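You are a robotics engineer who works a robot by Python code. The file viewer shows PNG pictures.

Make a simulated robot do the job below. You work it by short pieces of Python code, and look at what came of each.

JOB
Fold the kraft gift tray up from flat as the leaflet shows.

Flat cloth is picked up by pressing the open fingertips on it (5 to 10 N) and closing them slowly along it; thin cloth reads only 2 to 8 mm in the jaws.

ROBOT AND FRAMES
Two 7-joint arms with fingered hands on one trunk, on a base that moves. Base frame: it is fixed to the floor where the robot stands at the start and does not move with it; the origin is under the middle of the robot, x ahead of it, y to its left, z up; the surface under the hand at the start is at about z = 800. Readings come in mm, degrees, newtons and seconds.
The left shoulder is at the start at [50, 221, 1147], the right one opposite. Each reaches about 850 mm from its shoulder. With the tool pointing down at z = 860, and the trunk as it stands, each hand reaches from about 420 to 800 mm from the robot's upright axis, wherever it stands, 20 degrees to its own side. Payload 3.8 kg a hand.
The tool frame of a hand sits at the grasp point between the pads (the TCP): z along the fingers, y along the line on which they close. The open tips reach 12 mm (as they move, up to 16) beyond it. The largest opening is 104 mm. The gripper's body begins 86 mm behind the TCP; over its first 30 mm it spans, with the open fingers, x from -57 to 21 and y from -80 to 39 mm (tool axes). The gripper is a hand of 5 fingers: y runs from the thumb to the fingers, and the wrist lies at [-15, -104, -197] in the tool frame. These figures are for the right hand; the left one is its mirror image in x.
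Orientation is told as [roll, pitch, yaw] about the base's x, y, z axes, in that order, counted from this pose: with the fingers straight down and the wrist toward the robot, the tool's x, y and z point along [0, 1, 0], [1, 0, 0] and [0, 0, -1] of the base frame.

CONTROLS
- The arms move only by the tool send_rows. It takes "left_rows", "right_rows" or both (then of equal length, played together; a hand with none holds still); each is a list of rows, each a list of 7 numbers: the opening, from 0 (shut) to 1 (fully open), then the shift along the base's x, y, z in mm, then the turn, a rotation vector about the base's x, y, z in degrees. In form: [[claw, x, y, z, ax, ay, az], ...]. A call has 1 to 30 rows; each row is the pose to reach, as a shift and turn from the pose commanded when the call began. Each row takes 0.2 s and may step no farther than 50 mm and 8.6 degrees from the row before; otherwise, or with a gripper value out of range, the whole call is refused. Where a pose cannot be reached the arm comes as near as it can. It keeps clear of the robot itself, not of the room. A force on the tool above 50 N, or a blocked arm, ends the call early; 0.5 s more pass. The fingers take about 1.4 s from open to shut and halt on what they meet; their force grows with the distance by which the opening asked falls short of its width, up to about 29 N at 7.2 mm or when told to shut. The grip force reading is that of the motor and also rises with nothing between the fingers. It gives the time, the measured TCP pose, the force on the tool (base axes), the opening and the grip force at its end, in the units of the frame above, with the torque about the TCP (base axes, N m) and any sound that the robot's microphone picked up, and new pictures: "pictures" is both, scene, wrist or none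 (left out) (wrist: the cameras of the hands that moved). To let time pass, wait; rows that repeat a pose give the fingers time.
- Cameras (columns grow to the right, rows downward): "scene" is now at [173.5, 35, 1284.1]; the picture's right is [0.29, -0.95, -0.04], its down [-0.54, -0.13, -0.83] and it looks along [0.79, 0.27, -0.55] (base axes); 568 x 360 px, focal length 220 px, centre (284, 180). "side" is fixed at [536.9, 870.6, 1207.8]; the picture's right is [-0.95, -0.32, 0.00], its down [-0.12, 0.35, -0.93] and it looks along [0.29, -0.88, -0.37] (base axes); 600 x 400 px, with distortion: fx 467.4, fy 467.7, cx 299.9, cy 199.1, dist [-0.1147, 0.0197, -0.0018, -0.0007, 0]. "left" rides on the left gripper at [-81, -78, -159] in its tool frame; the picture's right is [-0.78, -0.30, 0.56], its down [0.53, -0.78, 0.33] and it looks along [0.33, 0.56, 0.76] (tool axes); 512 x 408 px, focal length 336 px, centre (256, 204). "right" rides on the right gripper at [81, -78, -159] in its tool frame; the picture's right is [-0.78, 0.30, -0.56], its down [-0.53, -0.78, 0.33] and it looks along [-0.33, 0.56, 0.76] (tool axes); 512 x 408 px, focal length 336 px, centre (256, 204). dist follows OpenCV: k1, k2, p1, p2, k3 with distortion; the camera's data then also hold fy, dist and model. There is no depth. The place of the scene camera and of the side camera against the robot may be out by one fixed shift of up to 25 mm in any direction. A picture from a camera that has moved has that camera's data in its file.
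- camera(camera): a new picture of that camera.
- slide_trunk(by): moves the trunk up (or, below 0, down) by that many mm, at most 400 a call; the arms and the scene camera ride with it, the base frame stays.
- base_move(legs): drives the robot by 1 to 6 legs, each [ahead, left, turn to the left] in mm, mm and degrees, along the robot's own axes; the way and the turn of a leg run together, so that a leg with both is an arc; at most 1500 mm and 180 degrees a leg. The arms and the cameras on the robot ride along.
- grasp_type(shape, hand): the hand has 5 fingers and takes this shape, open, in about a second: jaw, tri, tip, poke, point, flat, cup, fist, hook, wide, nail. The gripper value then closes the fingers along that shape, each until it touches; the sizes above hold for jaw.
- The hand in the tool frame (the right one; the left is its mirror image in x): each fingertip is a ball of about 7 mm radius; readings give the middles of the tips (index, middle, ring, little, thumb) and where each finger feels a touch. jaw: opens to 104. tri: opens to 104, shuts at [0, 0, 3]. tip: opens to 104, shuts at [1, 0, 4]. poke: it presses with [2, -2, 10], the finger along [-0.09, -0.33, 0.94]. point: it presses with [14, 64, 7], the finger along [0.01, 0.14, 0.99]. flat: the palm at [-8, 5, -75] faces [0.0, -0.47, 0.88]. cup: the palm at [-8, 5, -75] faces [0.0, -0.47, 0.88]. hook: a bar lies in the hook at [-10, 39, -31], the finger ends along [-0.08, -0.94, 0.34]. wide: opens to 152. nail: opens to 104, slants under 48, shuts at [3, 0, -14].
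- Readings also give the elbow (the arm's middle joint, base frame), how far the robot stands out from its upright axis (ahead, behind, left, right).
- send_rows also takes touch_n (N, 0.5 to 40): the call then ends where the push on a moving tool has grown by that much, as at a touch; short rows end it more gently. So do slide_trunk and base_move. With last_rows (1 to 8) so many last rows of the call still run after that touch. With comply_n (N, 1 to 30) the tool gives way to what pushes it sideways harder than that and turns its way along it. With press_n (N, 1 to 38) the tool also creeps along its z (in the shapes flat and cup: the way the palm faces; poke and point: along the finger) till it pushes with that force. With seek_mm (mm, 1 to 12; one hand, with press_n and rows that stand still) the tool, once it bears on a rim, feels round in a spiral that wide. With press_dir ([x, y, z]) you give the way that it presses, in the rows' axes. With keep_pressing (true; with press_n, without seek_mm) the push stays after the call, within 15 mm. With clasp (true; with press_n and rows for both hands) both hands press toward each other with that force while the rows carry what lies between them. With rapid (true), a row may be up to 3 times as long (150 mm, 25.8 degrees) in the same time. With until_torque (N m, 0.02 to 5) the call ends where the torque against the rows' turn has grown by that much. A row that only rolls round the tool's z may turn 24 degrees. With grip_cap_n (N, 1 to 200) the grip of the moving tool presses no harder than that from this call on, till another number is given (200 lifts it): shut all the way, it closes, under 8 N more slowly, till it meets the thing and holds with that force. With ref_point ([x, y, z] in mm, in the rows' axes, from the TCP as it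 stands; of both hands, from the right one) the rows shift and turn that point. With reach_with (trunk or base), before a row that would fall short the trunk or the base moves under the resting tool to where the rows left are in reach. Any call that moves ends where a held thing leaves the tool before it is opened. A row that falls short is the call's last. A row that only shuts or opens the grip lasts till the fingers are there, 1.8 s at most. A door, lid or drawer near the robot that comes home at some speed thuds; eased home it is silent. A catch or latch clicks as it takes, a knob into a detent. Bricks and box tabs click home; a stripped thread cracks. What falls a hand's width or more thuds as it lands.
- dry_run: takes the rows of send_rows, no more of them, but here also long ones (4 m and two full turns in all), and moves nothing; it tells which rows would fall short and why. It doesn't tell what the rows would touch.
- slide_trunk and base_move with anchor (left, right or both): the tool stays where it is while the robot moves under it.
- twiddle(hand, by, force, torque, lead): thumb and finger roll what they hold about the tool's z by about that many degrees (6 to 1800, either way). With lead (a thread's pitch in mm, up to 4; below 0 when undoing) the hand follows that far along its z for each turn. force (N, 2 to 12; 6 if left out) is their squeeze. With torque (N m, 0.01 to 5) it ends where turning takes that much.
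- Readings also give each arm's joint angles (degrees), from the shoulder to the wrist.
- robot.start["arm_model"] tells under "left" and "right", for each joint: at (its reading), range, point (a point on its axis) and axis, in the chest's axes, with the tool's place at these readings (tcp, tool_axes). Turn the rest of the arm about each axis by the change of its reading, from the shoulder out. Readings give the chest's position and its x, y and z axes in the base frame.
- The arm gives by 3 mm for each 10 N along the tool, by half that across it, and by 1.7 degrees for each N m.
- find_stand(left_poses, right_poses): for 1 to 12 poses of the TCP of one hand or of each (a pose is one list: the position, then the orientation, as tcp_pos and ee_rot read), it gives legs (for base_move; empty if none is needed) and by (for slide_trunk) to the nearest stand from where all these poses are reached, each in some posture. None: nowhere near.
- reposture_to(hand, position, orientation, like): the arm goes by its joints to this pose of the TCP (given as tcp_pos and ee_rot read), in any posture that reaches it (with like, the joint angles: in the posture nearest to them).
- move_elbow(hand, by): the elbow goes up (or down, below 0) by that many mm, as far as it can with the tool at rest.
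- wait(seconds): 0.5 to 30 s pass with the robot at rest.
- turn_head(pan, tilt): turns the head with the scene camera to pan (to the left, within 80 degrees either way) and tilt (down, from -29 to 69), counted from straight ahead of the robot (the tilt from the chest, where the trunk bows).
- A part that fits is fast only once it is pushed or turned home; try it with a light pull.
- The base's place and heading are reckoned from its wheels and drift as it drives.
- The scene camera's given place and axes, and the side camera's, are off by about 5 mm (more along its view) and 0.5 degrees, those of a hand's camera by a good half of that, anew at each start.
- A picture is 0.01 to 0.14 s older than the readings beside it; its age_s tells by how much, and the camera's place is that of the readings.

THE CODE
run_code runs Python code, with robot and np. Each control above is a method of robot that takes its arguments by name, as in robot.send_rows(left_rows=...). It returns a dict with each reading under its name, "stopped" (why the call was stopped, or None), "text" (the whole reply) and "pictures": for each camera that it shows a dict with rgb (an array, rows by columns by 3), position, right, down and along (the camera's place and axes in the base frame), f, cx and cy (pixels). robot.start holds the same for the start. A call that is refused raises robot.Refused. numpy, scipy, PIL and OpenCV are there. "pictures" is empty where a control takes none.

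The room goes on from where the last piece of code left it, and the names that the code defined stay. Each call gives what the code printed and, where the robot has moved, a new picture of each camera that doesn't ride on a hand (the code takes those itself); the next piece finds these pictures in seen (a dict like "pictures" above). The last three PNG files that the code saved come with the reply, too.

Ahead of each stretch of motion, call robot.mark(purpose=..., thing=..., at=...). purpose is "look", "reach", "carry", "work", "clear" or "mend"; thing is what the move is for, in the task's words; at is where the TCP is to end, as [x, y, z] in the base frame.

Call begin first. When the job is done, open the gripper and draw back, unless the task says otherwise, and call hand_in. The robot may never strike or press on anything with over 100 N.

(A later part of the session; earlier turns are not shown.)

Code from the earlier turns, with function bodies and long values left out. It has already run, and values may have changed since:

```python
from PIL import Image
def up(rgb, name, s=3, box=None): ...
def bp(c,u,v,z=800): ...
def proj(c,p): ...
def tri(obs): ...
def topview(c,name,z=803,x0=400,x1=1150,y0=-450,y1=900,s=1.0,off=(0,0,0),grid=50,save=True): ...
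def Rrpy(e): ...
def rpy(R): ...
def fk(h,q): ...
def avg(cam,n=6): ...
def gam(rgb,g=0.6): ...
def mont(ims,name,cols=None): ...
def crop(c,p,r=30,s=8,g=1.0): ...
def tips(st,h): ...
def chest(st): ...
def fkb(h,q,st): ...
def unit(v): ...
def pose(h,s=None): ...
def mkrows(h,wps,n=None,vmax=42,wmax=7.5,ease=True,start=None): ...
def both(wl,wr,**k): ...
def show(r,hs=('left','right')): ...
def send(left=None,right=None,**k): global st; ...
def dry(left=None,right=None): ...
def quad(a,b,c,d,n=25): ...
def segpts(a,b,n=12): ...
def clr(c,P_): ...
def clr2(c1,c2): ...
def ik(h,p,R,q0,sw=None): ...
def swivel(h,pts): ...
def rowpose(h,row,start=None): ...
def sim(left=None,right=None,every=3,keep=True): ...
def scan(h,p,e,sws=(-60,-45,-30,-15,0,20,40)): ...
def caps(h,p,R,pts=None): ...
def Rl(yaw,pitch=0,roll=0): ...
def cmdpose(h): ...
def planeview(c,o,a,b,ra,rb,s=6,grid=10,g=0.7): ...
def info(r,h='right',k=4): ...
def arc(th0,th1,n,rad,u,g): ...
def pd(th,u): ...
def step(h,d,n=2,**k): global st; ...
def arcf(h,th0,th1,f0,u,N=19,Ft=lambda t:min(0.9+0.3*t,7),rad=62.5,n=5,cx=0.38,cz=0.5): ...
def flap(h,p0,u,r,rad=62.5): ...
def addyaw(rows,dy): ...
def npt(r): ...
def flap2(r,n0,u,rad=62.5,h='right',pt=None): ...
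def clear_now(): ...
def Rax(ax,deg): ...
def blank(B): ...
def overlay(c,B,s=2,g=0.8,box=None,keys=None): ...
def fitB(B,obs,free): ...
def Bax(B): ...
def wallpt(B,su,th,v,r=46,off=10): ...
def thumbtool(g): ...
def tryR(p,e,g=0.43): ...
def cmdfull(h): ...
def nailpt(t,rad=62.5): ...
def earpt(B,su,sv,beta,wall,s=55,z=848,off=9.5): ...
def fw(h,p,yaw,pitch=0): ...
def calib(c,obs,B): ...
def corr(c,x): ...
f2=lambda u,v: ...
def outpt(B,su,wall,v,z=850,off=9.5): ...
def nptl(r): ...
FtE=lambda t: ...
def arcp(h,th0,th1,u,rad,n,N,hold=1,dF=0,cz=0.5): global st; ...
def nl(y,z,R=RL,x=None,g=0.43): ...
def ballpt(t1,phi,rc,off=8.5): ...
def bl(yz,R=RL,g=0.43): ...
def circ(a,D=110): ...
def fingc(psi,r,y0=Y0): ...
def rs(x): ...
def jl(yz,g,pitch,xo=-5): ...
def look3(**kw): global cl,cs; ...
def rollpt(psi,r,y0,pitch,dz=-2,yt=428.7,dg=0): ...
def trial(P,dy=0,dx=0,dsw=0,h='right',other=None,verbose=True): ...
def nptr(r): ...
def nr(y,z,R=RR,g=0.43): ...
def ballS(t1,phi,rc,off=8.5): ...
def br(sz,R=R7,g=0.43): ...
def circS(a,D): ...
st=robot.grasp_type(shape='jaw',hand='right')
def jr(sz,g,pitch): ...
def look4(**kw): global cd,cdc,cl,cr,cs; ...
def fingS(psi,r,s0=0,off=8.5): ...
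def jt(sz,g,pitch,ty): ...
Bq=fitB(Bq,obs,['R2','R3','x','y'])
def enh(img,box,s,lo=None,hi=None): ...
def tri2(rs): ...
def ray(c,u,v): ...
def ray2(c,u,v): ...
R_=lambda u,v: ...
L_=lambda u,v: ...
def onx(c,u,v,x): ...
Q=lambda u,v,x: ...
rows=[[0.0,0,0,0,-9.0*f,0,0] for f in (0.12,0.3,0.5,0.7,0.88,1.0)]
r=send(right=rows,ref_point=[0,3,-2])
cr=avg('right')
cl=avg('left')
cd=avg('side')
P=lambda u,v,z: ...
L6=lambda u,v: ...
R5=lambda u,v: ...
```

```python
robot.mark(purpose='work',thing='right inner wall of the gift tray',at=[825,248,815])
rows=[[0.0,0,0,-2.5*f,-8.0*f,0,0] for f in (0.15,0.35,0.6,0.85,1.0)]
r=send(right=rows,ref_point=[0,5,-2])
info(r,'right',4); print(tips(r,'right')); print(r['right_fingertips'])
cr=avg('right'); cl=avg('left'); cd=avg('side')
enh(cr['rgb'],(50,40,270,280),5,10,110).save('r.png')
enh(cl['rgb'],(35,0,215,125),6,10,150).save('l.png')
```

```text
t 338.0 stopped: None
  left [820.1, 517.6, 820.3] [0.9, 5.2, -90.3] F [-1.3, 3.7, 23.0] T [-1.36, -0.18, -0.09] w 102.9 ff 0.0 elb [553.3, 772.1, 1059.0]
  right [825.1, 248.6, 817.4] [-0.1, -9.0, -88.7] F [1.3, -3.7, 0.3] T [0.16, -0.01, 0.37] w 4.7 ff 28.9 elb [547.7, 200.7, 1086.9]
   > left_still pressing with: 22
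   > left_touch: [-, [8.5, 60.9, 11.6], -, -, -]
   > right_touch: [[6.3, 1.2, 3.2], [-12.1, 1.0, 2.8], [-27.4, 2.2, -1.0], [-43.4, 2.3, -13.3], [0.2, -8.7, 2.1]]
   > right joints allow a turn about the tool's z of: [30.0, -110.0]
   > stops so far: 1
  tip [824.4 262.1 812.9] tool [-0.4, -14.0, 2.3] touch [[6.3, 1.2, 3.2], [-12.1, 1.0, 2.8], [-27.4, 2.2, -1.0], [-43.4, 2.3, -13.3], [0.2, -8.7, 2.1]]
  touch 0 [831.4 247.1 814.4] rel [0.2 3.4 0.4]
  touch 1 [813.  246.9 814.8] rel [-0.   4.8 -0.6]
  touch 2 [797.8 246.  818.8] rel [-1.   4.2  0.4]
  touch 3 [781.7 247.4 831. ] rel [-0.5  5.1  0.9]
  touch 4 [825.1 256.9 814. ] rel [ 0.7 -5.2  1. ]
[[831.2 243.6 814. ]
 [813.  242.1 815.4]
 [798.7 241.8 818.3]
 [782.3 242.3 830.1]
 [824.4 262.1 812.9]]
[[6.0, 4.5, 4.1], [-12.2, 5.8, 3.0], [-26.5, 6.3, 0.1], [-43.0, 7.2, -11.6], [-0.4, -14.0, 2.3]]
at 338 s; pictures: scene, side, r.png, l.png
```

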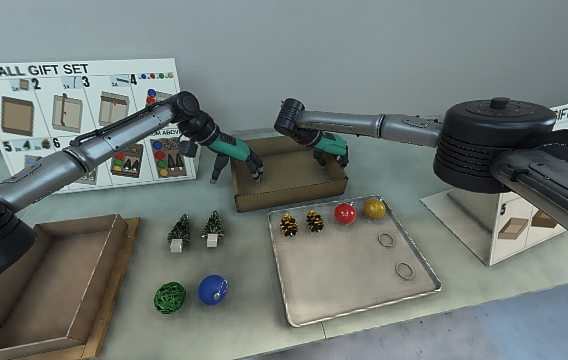

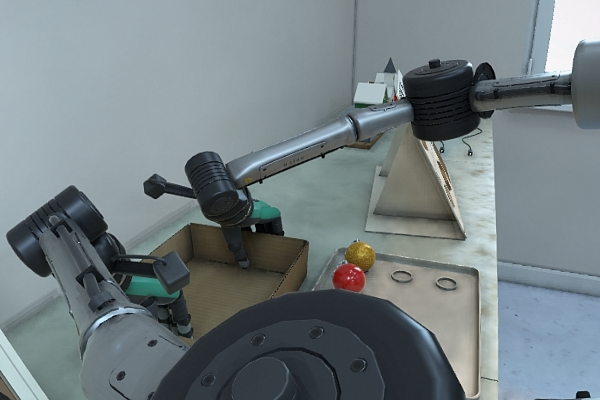

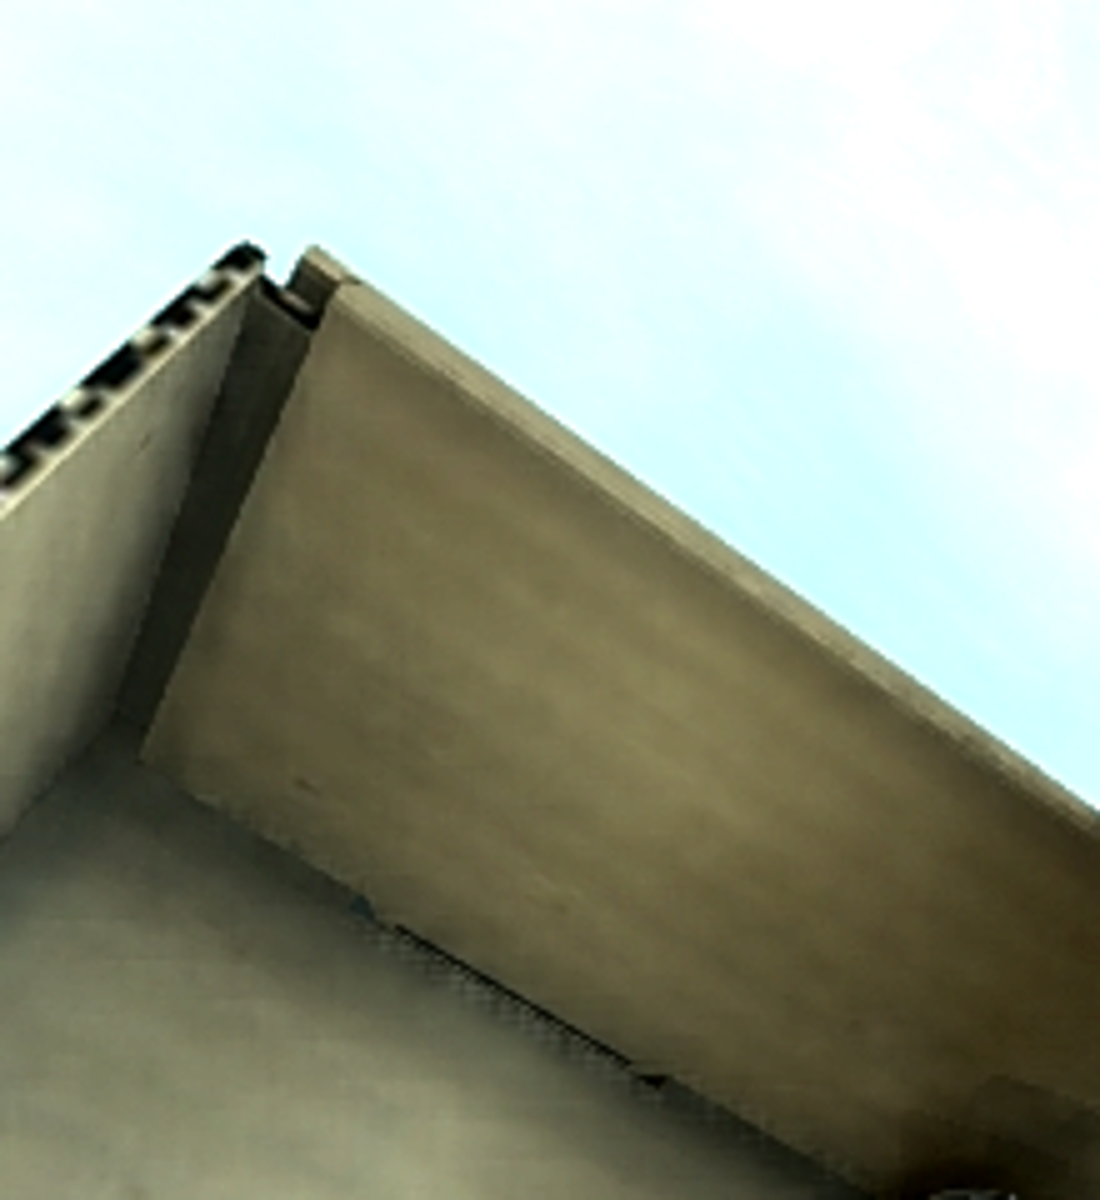

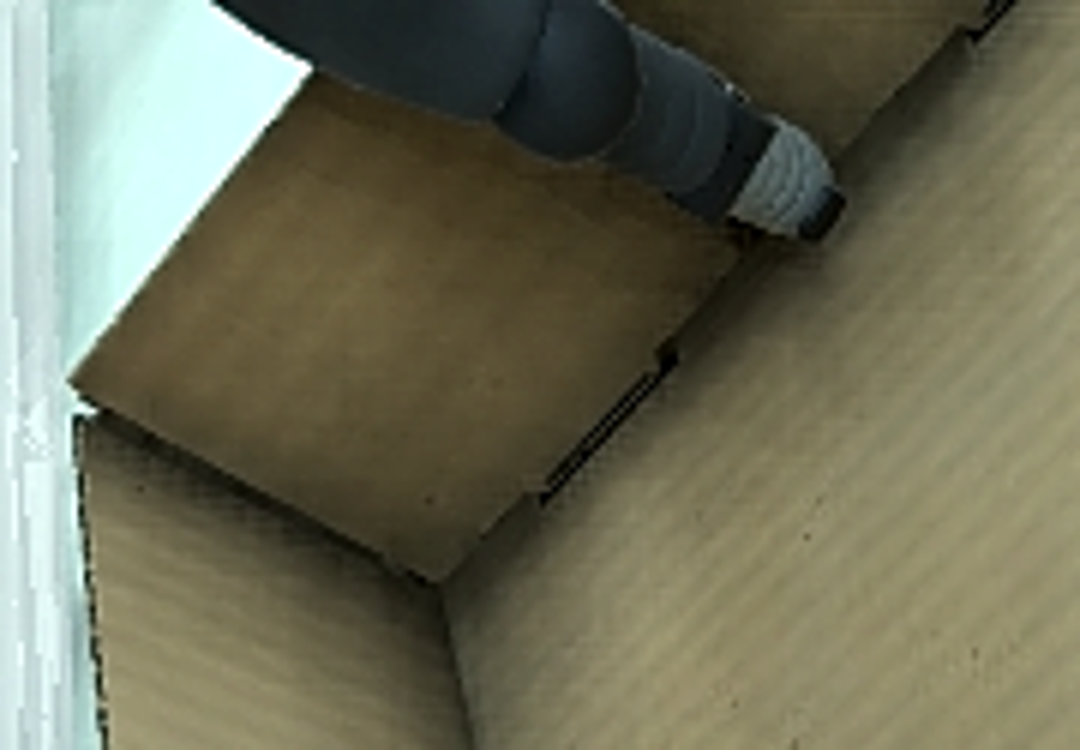

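```python
robot.mark(purpose='work',thing='right inner wall of the gift tray',at=[825,248,815.5])
rows=[[0.0,0,0,-1.5*f,-6.0*f,0,0] for f in (0.2,0.5,0.8,1.0)]
r=send(right=rows,ref_point=[0,0,-3])
info(r,'right',4); print(tips(r,'right')); print(r['right_fingertips'])
cr=avg('right'); cl=avg('left')
enh(cr['rgb'],(50,40,270,290),4,10,110).save('r.png')
enh(cl['rgb'],(35,0,215,125),6,10,150).save('l.png')
```

```text
t 339.0 stopped: None
  left [819.8, 518.0, 820.2] [1.0, 5.3, -90.2] F [-1.7, 3.4, 22.6] T [-1.27, -0.18, 0.0] w 102.9 ff 0.1 elb [553.3, 772.1, 1059.0]
  right [826.0, 249.7, 817.6] [-0.1, -15.0, -88.8] F [-1.2, -6.1, 1.6] T [0.36, 0.0, 0.52] w 4.8 ff 29.3 elb [555.9, 222.9, 1084.0]
   > left_still pressing with: 22
   > left_touch: [-, [9.3, 62.0, 10.6], -, -, -]
   > right_touch: [[5.9, 1.9, 3.1], [-11.9, 1.3, 2.8], [-26.5, 1.5, -1.0], [-42.7, 5.5, -12.1], [1.7, -10.2, 3.4]]
   > right joints allow a turn about the tool's z of: [30.0, -120.0]
   > stops so far: 1
  tip [825.1 261.6 813.2] tool [-0.6, -12.7, 1.2] touch [[5.9, 1.9, 3.1], [-11.9, 1.3, 2.8], [-26.5, 1.5, -1.0], [-42.7, 5.5, -12.1], [1.7, -10.2, 3.4]]
  touch 0 [831.9 247.2 815.1] rel [0.1 3.9 0.1]
  touch 1 [814.1 247.5 815.3] rel [ 0.2  4.4 -1. ]
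  touch 2 [799.5 248.  819. ] rel [ 0.5  5.9 -0.1]
  touch 3 [783.4 246.6 830.8] rel [ 0.5  2.6 -0.9]
  touch 4 [827.5 258.7 811.7] rel [ 2.4 -2.9 -1.5]
[[831.8 243.3 815. ]
 [813.9 243.1 816.2]
 [799.1 242.1 819.1]
 [782.8 244.1 831.7]
 [825.1 261.6 813.2]]
[[5.7, 5.6, 4.2], [-12.2, 5.8, 3.0], [-27.1, 7.2, 0.4], [-43.3, 8.2, -12.3], [-0.6, -12.7, 1.2]]
at 339 s; pictures: scene, side, r.png, l.png
```

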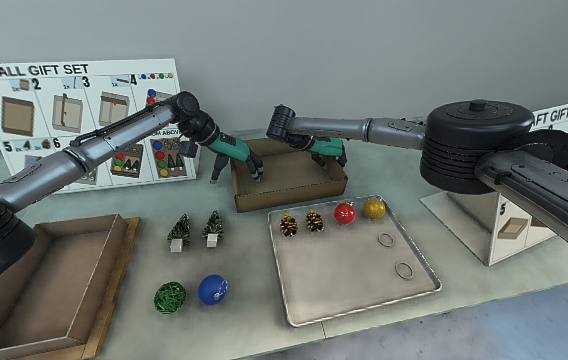

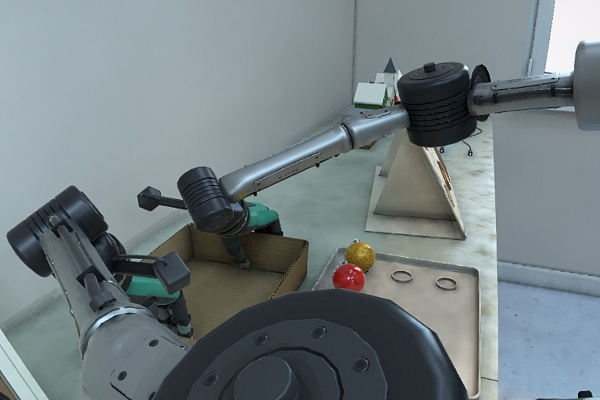

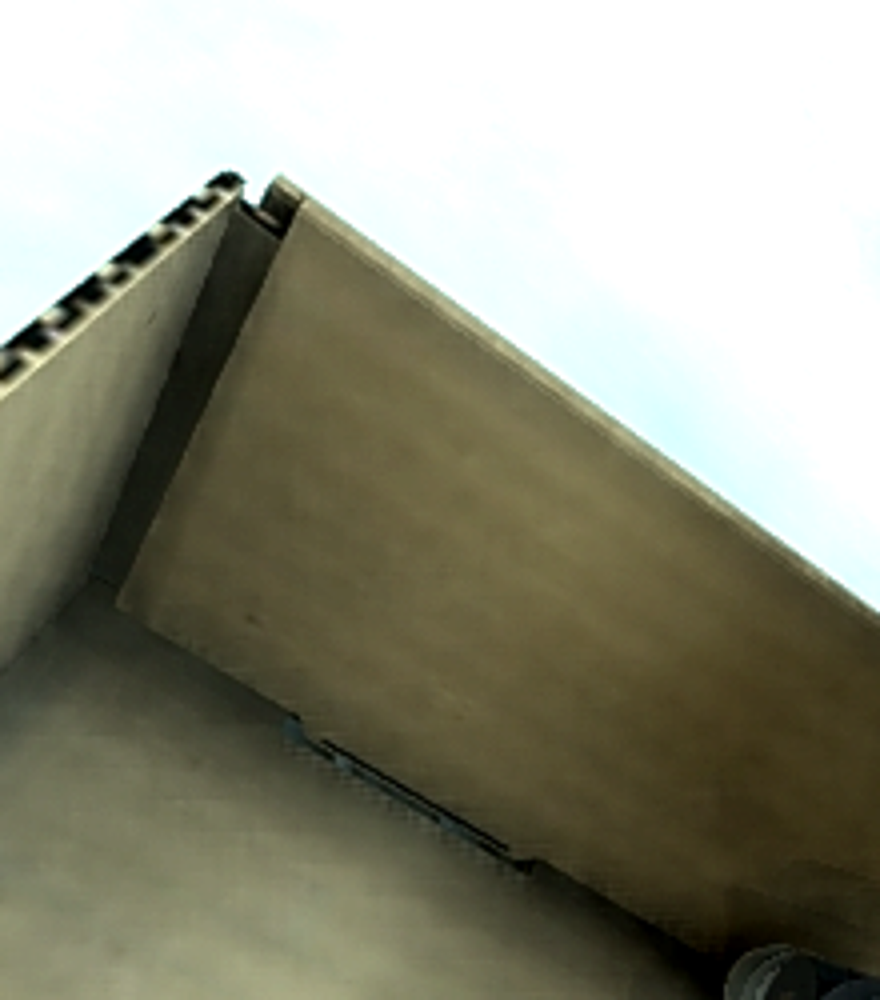

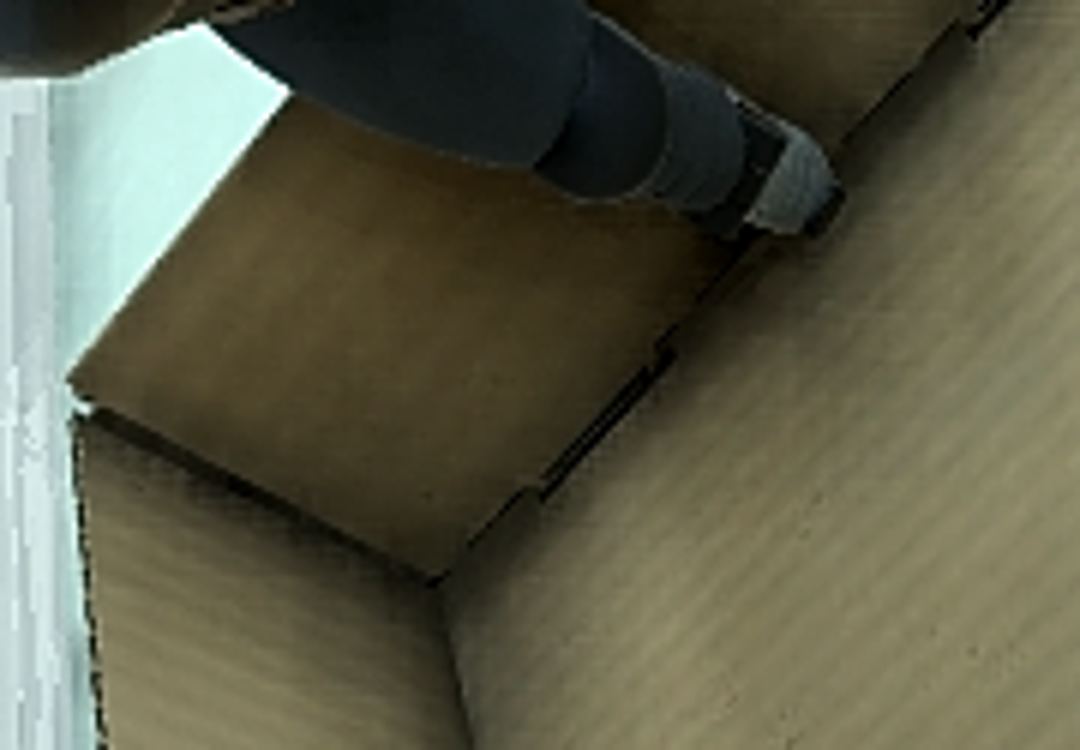

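```python
robot.mark(purpose='work',thing='right inner wall of the gift tray',at=[826,249,817])
rows=[[g,0,-1.0*f,-0.5*f,0,0,0] for g,f in ((0.05,0.3),(0.05,0.6),(0.09,0.9),(0.09,1),(0.09,1))]
r=send(right=rows)
info(r,'right',4); print(tips(r,'right')); print(r['right_fingertips'])
cr=avg('right'); cl=avg('left')
enh(cr['rgb'],(50,40,270,290),4,10,110).save('r.png')
enh(cl['rgb'],(35,0,215,125),6,10,150).save('l.png')
```

```text
t 340.9 stopped: None
  left [820.5, 517.6, 818.9] [0.9, 5.3, -90.2] F [-1.1, 3.7, 21.4] T [-1.27, -0.15, -0.05] w 102.9 ff 0.0 elb [553.3, 772.1, 1059.0]
  right [825.1, 250.0, 817.8] [-0.4, -15.1, -88.6] F [0.6, -2.4, 3.2] T [0.09, 0.01, 0.18] w 8.6 ff 8.3 elb [552.3, 221.4, 1082.2]
   > left_still pressing with: 22
   > left_touch: [-, [9.0, 63.1, 10.4], -, -, -]
   > right_touch: [[5.4, 3.1, 3.2], [-10.8, 2.9, 1.4], [-26.6, 3.4, -2.0], [-43.5, 6.3, -12.8], [1.1, -9.1, 4.8]]
   > right joints allow a turn about the tool's z of: [30.0, -120.0]
   > stops so far: 1
  tip [824.4 261.3 813.3] tool [-0.4, -12.1, 1.4] touch [[5.4, 3.1, 3.2], [-10.8, 2.9, 1.4], [-26.6, 3.4, -2.0], [-43.5, 6.3, -12.8], [1.1, -9.1, 4.8]]
  touch 0 [830.6 246.3 815.5] rel [1.1 3.8 0. ]
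  touch 1 [814.4 246.6 817.3] rel [0.3 5.4 1.7]
  touch 2 [798.6 246.6 820.8] rel [0.5 6.2 0.3]
  touch 3 [781.8 246.3 832.1] rel [-0.7  3.8  0.1]
  touch 4 [826.  257.6 810.8] rel [ 1.6 -3.7 -2.5]
[[829.5 242.5 815.5]
 [814.1 241.1 815.5]
 [798.1 240.4 820.5]
 [782.5 242.4 832. ]
 [824.4 261.3 813.3]]
[[4.2, 6.7, 4.2], [-11.2, 7.7, 4.5], [-27.2, 9.3, -0.1], [-42.9, 10.0, -11.7], [-0.4, -12.1, 1.4]]
at 341 s; pictures: scene, side, r.png, l.png
```

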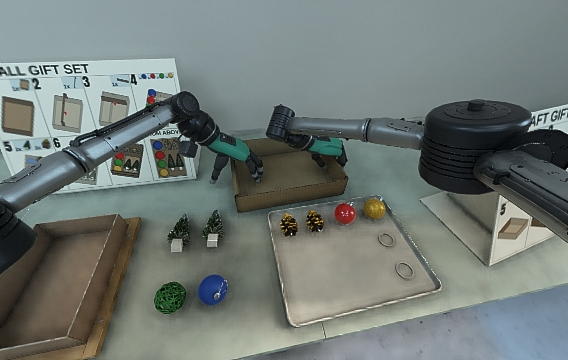

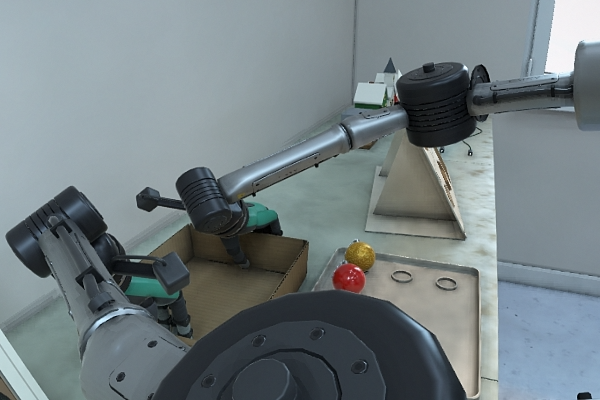

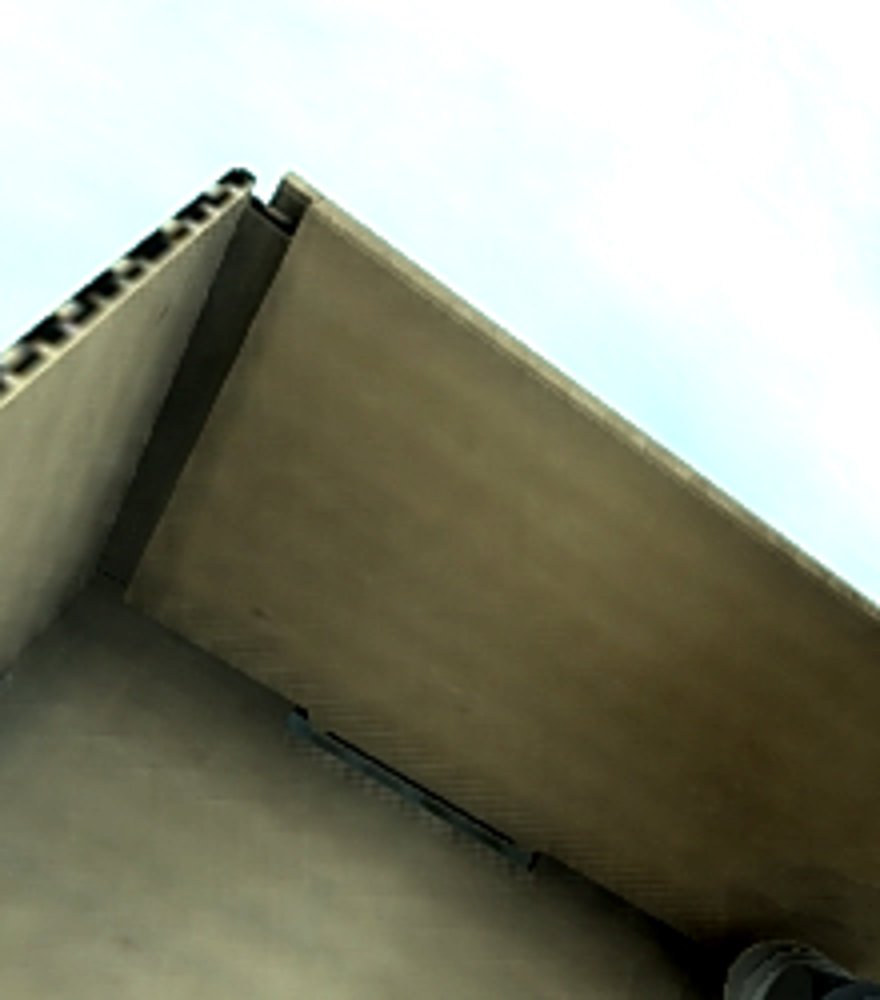

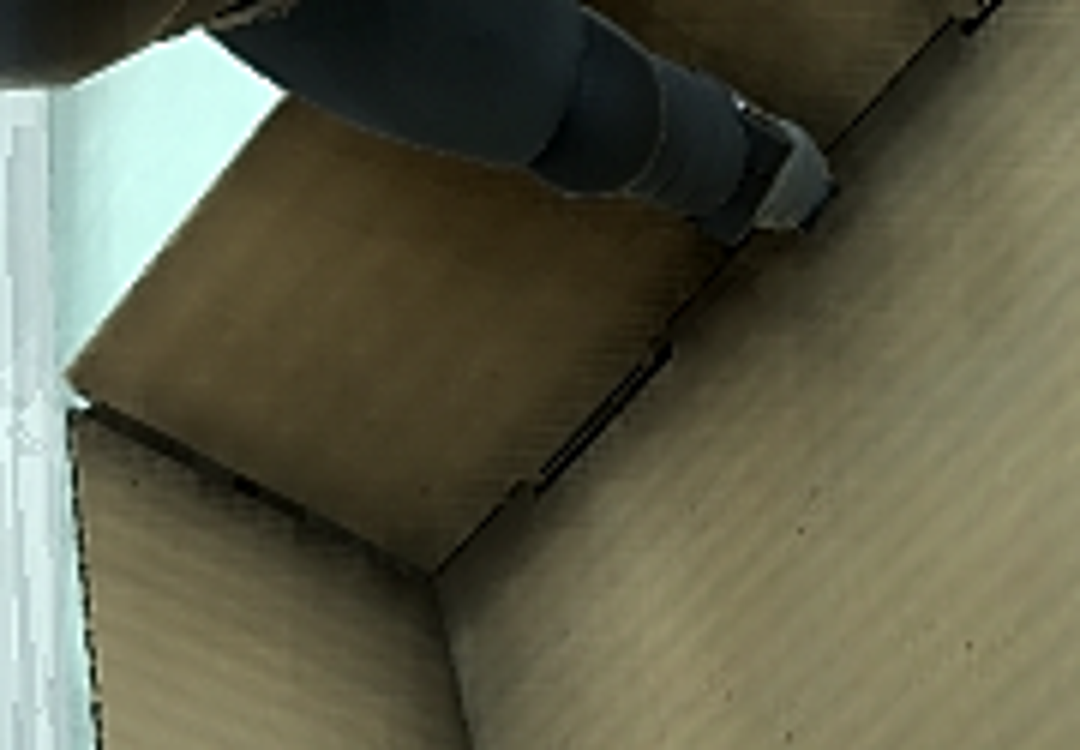

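```python
rows=[[g,0,-0.5*f,-0.7*f,0,0,0] for g,f in ((0.125,0.3),(0.125,0.6),(0.125,0.9),(0.16,1),(0.16,1),(0.16,1))]
r=send(right=rows)
info(r,'right',4); print(tips(r,'right')); print(r['right_fingertips'])
cr=avg('right'); cl=avg('left')
enh(cr['rgb'],(50,40,270,290),4,10,110).save('r.png')
enh(cl['rgb'],(35,0,215,125),6,10,150).save('l.png')
```

```text
t 343.0 stopped: None
  left [820.3, 517.4, 819.0] [0.9, 5.3, -90.2] F [-0.8, 0.6, 21.2] T [-1.25, -0.18, -0.05] w 102.9 ff 0.0 elb [555.1, 773.0, 1057.3]
  right [825.9, 250.6, 817.4] [-0.3, -15.2, -88.9] F [-0.7, 0.8, 8.0] T [0.12, -0.01, -0.03] w 16.7 ff 0.1 elb [552.5, 226.2, 1084.1]
   > left_mean force: [-1.41, 2.31, 21.12]
   > left_still pressing with: 22
   > left_touch: [-, [9.0, 61.9, 10.6], -, -, -]
   > right_mean force: [0.2, 0.02, 5.11]
   > right_touch: [-, -, -, -, [2.5, -16.5, 9.0]]
   > right joints allow a turn about the tool's z of: [30.0, -120.0]
   > stops so far: 1
  tip [825.5 265.9 812.1] tool [-0.1, -16.2, 1.1] touch [None, None, None, None, [2.5, -16.5, 9.0]]
  touch 4 [828.1 264.2 804.4] rel [ 2.6 -1.7 -7.7]
[[831.5 239.4 816.8]
 [815.6 237.7 816.1]
 [799.  236.9 822. ]
 [781.8 238.7 832.8]
 [825.5 265.9 812.1]]
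[[5.4, 10.8, 3.5], [-10.5, 11.9, 4.6], [-27.2, 13.9, -0.8], [-44.4, 14.7, -11.7], [-0.1, -16.2, 1.1]]
at 343 s; pictures: scene, side, r.png, l.png
```

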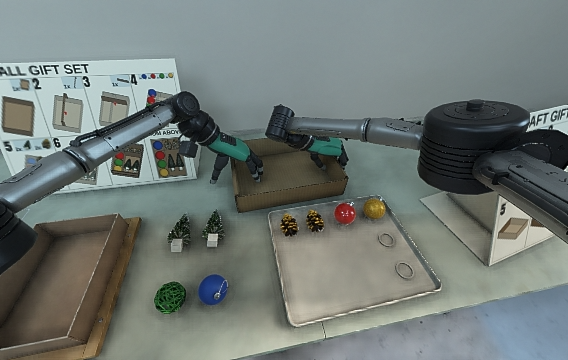

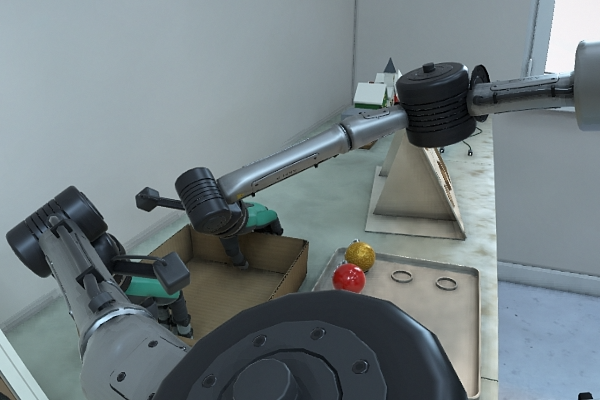

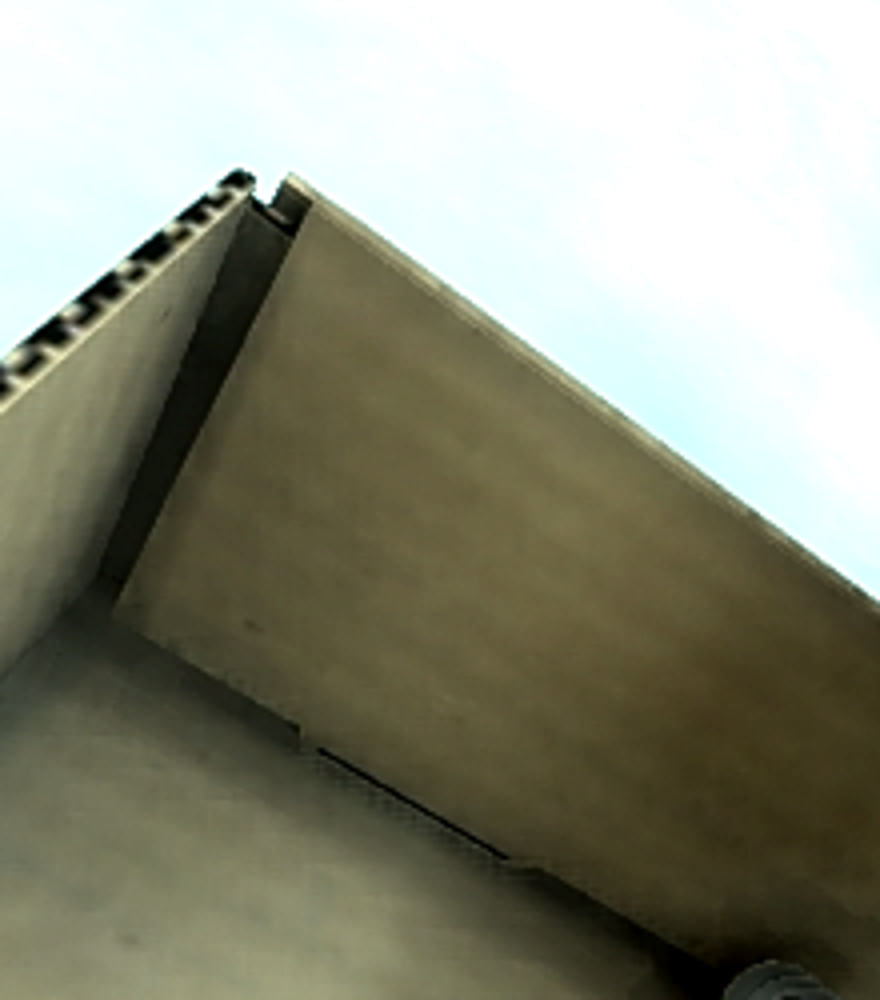

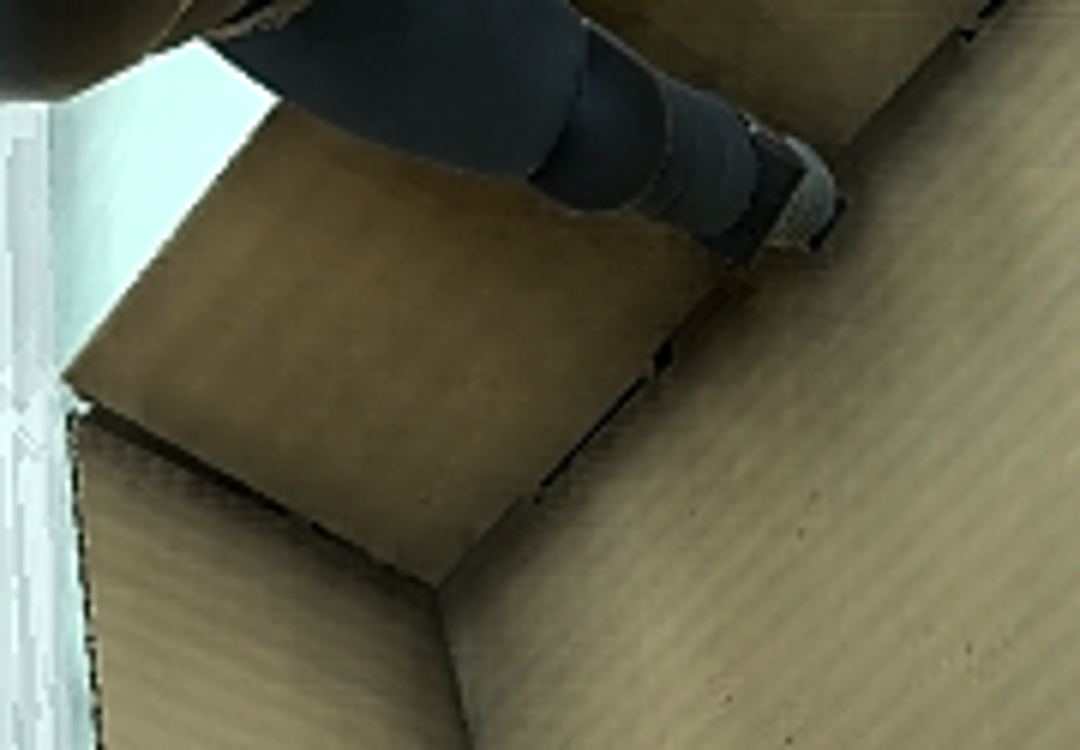

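```python
p,R=pose('right'); print(p,rpy(R), cmdfull('right')[0])
rowsR=mkrows('right',[(p+[3,-0.5,5],(0,-12,-89),0.19),((877,249.5,821),(0,8,-89),0.19)],vmax=20,wmax=5)
print(np.array(rowsR))
d=robot.dry_run(right_rows=rowsR); print(d['text'])
```

```text
[825.9 250.6 817.4] [ -0.3 -15.2 -88.9] [824.9 248.5 813.1]
[[ 0.2  0.9 -0.2  2.3  1.2 -0.1 -0. ]
 [ 0.2  4.9 -0.6  5.   4.6 -0.2 -0. ]
 [ 0.2 12.5 -0.8  5.   9.3 -0.2 -0.1]
 [ 0.2 22.6 -1.   4.8 13.9 -0.2 -0.1]
 [ 0.2 35.5 -1.1  4.4 18.6 -0.1 -0.1]
 [ 0.2 46.9 -1.1  3.8 22.   0.1 -0.1]
 [ 0.2 51.1 -1.1  3.6 23.2  0.1 -0.1]]
every row is in reach
right fingertips at the last pose, as now bent (base frame): [[881.0, 237.0, 811.0], [865.0, 236.0, 811.0], [849.0, 233.0, 816.0], [832.0, 230.0, 827.0], [876.0, 263.0, 818.0]]
at 343 s; pictures: scene, side
```

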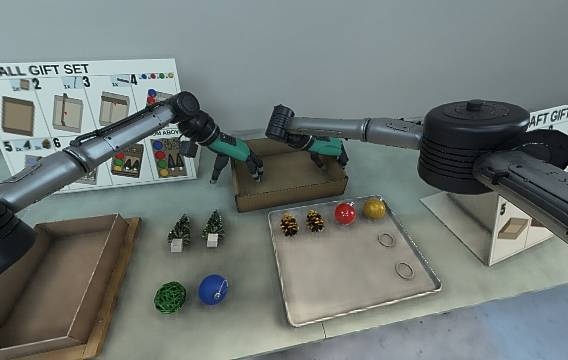

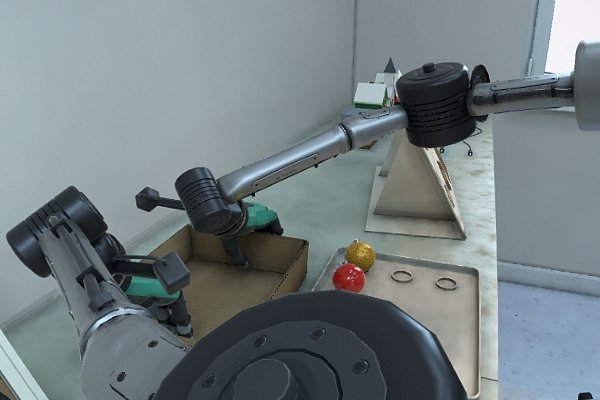

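```python
p,R=pose('right')
rowsR=mkrows('right',[(p+[3,0,6],(0,-12,-89),0.19),(p+[51,-0.3,4.6],(0,8,-89),0.19)],vmax=20,wmax=5)
pl,Rl=pose('left')
wl=[(pl+[-5,-15,45],(0,2,-90),0.95),(pl+[-25,-70,90],(0,-8,-90),0.62),((750,330,905),(0,-30,-89),0.33),((742,274,880),(0,-35,-89),0.3)]
rowsL=mkrows('left',wl,vmax=34,wmax=6)
n=len(rowsL)
d=robot.dry_run(left_rows=rowsL,right_rows=[rowsR[min(i,len(rowsR)-1)] for i in range(n)]); print(d['text'])
if 'every row is in reach' in d['text']:
    robot.mark(purpose='work',thing='right inner wall of the gift tray',at=[877,249,818])
    last=rowsR[-1]
    r=send(right=rowsR+[[0.0]+last[1:]]*2)
    info(r,'right',4); print(tips(r,'right')); print(r['right_fingertips'])
    cr=avg('right'); cl=avg('left')
    up(gam(cr['rgb'],0.7),'r.png',2)
    enh(cl['rgb'],(35,0,215,125),6,10,150).save('l.png')
```

```text
every row is in reach
left fingertips at the last pose, as now bent (base frame): [[736.0, 227.0, 896.0], [753.0, 225.0, 896.0], [769.0, 228.0, 898.0], [785.0, 240.0, 913.0], [741.0, 327.0, 834.0]]
right fingertips at the last pose, as now bent (base frame): [[881.0, 238.0, 812.0], [865.0, 237.0, 812.0], [849.0, 234.0, 817.0], [832.0, 231.0, 828.0], [876.0, 264.0, 819.0]]
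t 345.9 stopped: None
  left [821.2, 517.3, 819.6] [0.8, 5.2, -90.4] F [-2.9, 1.9, 23.1] T [-1.31, -0.17, -0.1] w 102.9 ff 0.0 elb [555.1, 773.0, 1057.3]
  right [876.2, 249.0, 818.4] [-0.3, 7.8, -89.1] F [1.2, -3.4, 0.0] T [-0.09, 0.01, 0.21] w 8.3 ff 29.3 elb [554.9, 224.8, 1088.2]
   > left_mean force: [-1.48, 1.42, 22.21]
   > left_still pressing with: 22
   > left_touch: [-, [8.6, 60.9, 11.1], -, -, -]
   > right_mean force: [0.48, -1.85, 0.36]
   > right_touch: [[1.3, 1.5, 3.0], [-8.9, 3.6, 2.7], [-28.4, 1.2, -0.1], -, [0.1, -8.2, 0.9]]
   > right joints allow a turn about the tool's z of: [10.0, -100.0]
   > stops so far: 1
  tip [876.4 261.4 818.2] tool [0.4, -12.3, 1.9] touch [[1.3, 1.5, 3.0], [-8.9, 3.6, 2.7], [-28.4, 1.2, -0.1], None, [0.1, -8.2, 0.9]]
  touch 0 [877.5 247.9 815.2] rel [-0.1  4.5 -0.1]
  touch 1 [867.3 245.7 815.3] rel [1.1 3.3 0.3]
  touch 2 [847.8 247.3 818.5] rel [0.  4.8 0.8]
  touch 4 [876.2 257.2 818.6] rel [-0.2 -4.2  0.4]
[[877.6 243.5 815.3]
 [866.2 242.4 814.9]
 [847.8 242.5 817.7]
 [834.4 240.4 829.2]
 [876.4 261.4 818.2]]
[[1.3, 5.9, 2.3], [-10.1, 6.9, 2.6], [-28.5, 6.1, 0.0], [-42.0, 6.4, -11.6], [0.4, -12.3, 1.9]]
at 346 s; pictures: scene, side, r.png, l.png
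```

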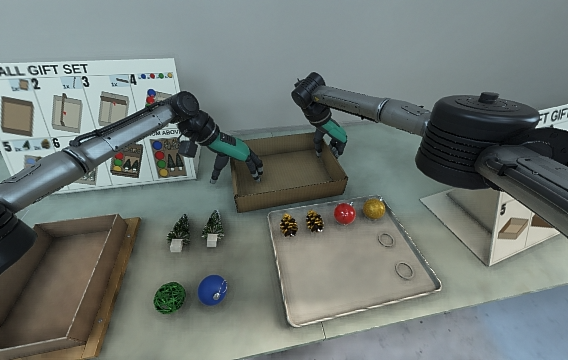

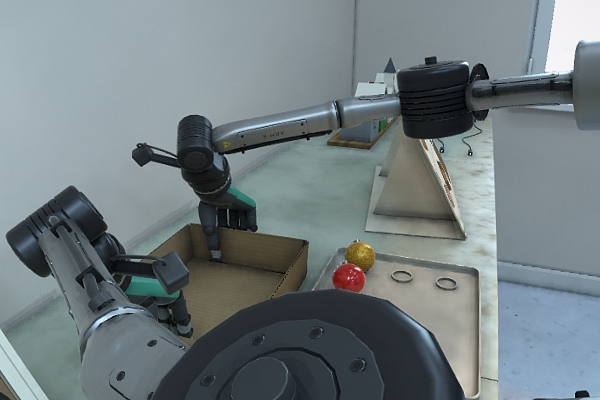

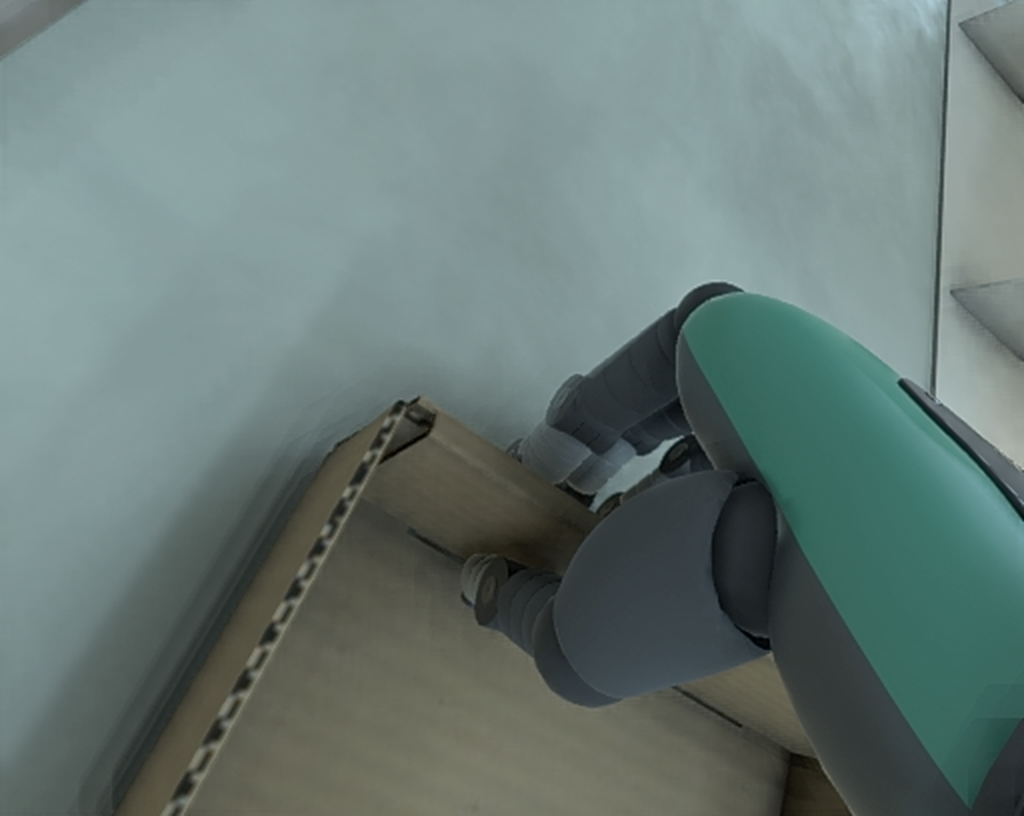

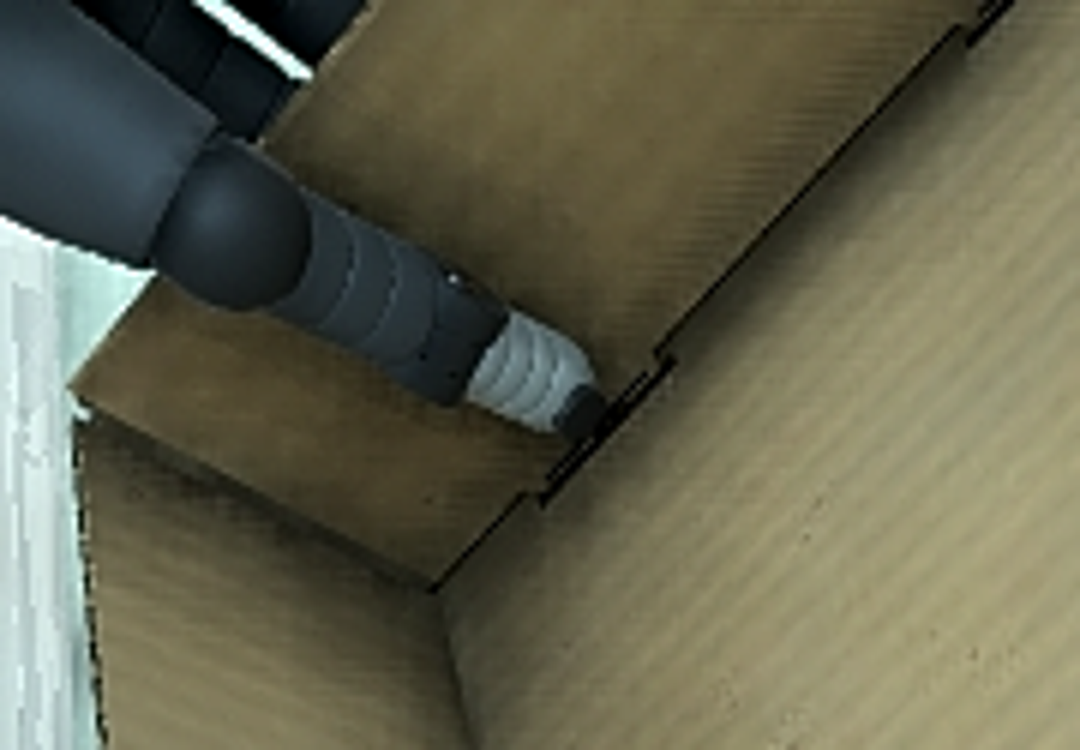

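```python
pc,Rc=cmdfull('left'); print(pc,rpy(Rc),pose('left')[0])
wl=[((818,510,875),(0,2,-90),0.97),((798,460,912),(0,-11,-90),0.62),((757,378,892),(0,-35,-89),0.32)]
rowsL=mkrows('left',wl,vmax=34,wmax=6,start=(pc,Rc))
print(np.array(rowsL))
d=robot.dry_run(left_rows=rowsL); print(d['text'])
```

```text
[819.6 521.4 805.5] [  0.2   7.5 -90.3] [821.2 517.3 819.6]
[[   1.    -0.    -0.2    9.9   -0.4    0.     0.1]
 [   1.    -0.4   -3.    37.3   -2.     0.1    0.2]
 [   1.    -1.3  -10.    65.8   -4.9    0.2    0.4]
 [   0.9   -5.2  -22.8   85.9   -8.9    0.2    0.4]
 [   0.7  -14.1  -44.2  101.7  -14.1    0.3    0.3]
 [   0.6  -23.3  -65.3  106.5  -19.6    0.3    0.3]
 [   0.5  -32.2  -84.6  106.1  -25.     0.2    0.4]
 [   0.4  -41.7 -104.1  103.6  -30.6    0.2    0.6]
 [   0.4  -51.8 -123.7   97.7  -36.4    0.1    0.9]
 [   0.3  -59.8 -138.5   89.9  -41.    -0.     1.1]
 [   0.3  -62.6 -143.4   86.5  -42.5   -0.     1.2]]
every row is in reach
left fingertips at the last pose, as now bent (base frame): [[752.0, 328.0, 923.0], [769.0, 327.0, 922.0], [785.0, 330.0, 926.0], [801.0, 343.0, 940.0], [756.0, 426.0, 857.0]]
at 346 s; pictures: scene, side
```

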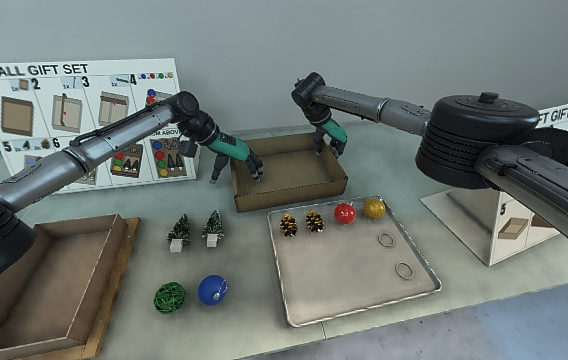

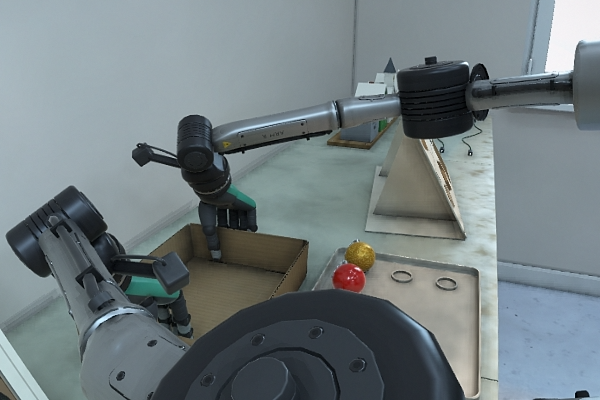

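```python
robot.mark(purpose='reach',thing='top of the right end wall of the gift tray',at=[742,272,866])
r=send(left=rowsL)
print(tips(r,'left')); print(r['left_fingertips'])
cl=avg('left'); cd=avg('side'); cs=avg('scene',8)
Image.fromarray(overlay(cl,dict(Bq,R2=62,R3=118,R1=90),2)).save('l.png')
up(gam(cd['rgb'],0.8),'d.png',3,box=(60,80,400,380))
up(gam(cs['rgb'],0.7),'s.png',5,box=(180,50,420,230))
```

```text
t 349.4 stopped: None
  left [756.9, 377.1, 892.6] [-0.1, -34.4, -88.7] F [-0.4, -0.6, -0.1] T [0.01, 0.02, -0.01] w 32.8 ff 0.1 elb [517.0, 788.6, 987.6]
  right [877.9, 249.9, 818.5] [-0.3, 7.9, -89.1] F [0.5, -0.2, 1.5] T [-0.09, -0.02, -0.05] w 3.6 ff 29.2 elb [556.8, 226.6, 1091.2]
   > right_touch: [[5.7, 0.9, 3.6], [-9.7, -0.5, 3.7], [-25.8, -3.0, -0.3], -, [0.9, -8.6, 0.9]]
   > left joints allow a turn about the tool's z of: [50.0, -20.0]
   > stops so far: 1
[[752.  354.  903. ]
 [767.7 355.2 902.6]
 [783.  357.6 905.8]
 [799.  363.  918.1]
 [757.4 395.8 875.2]]
[[-5.4, 24.8, 4.4], [10.3, 23.9, 4.2], [25.7, 24.0, 0.4], [41.7, 26.8, -12.6], [0.9, -25.3, 3.8]]
at 349 s; pictures: scene, side, l.png, d.png, s.png
```

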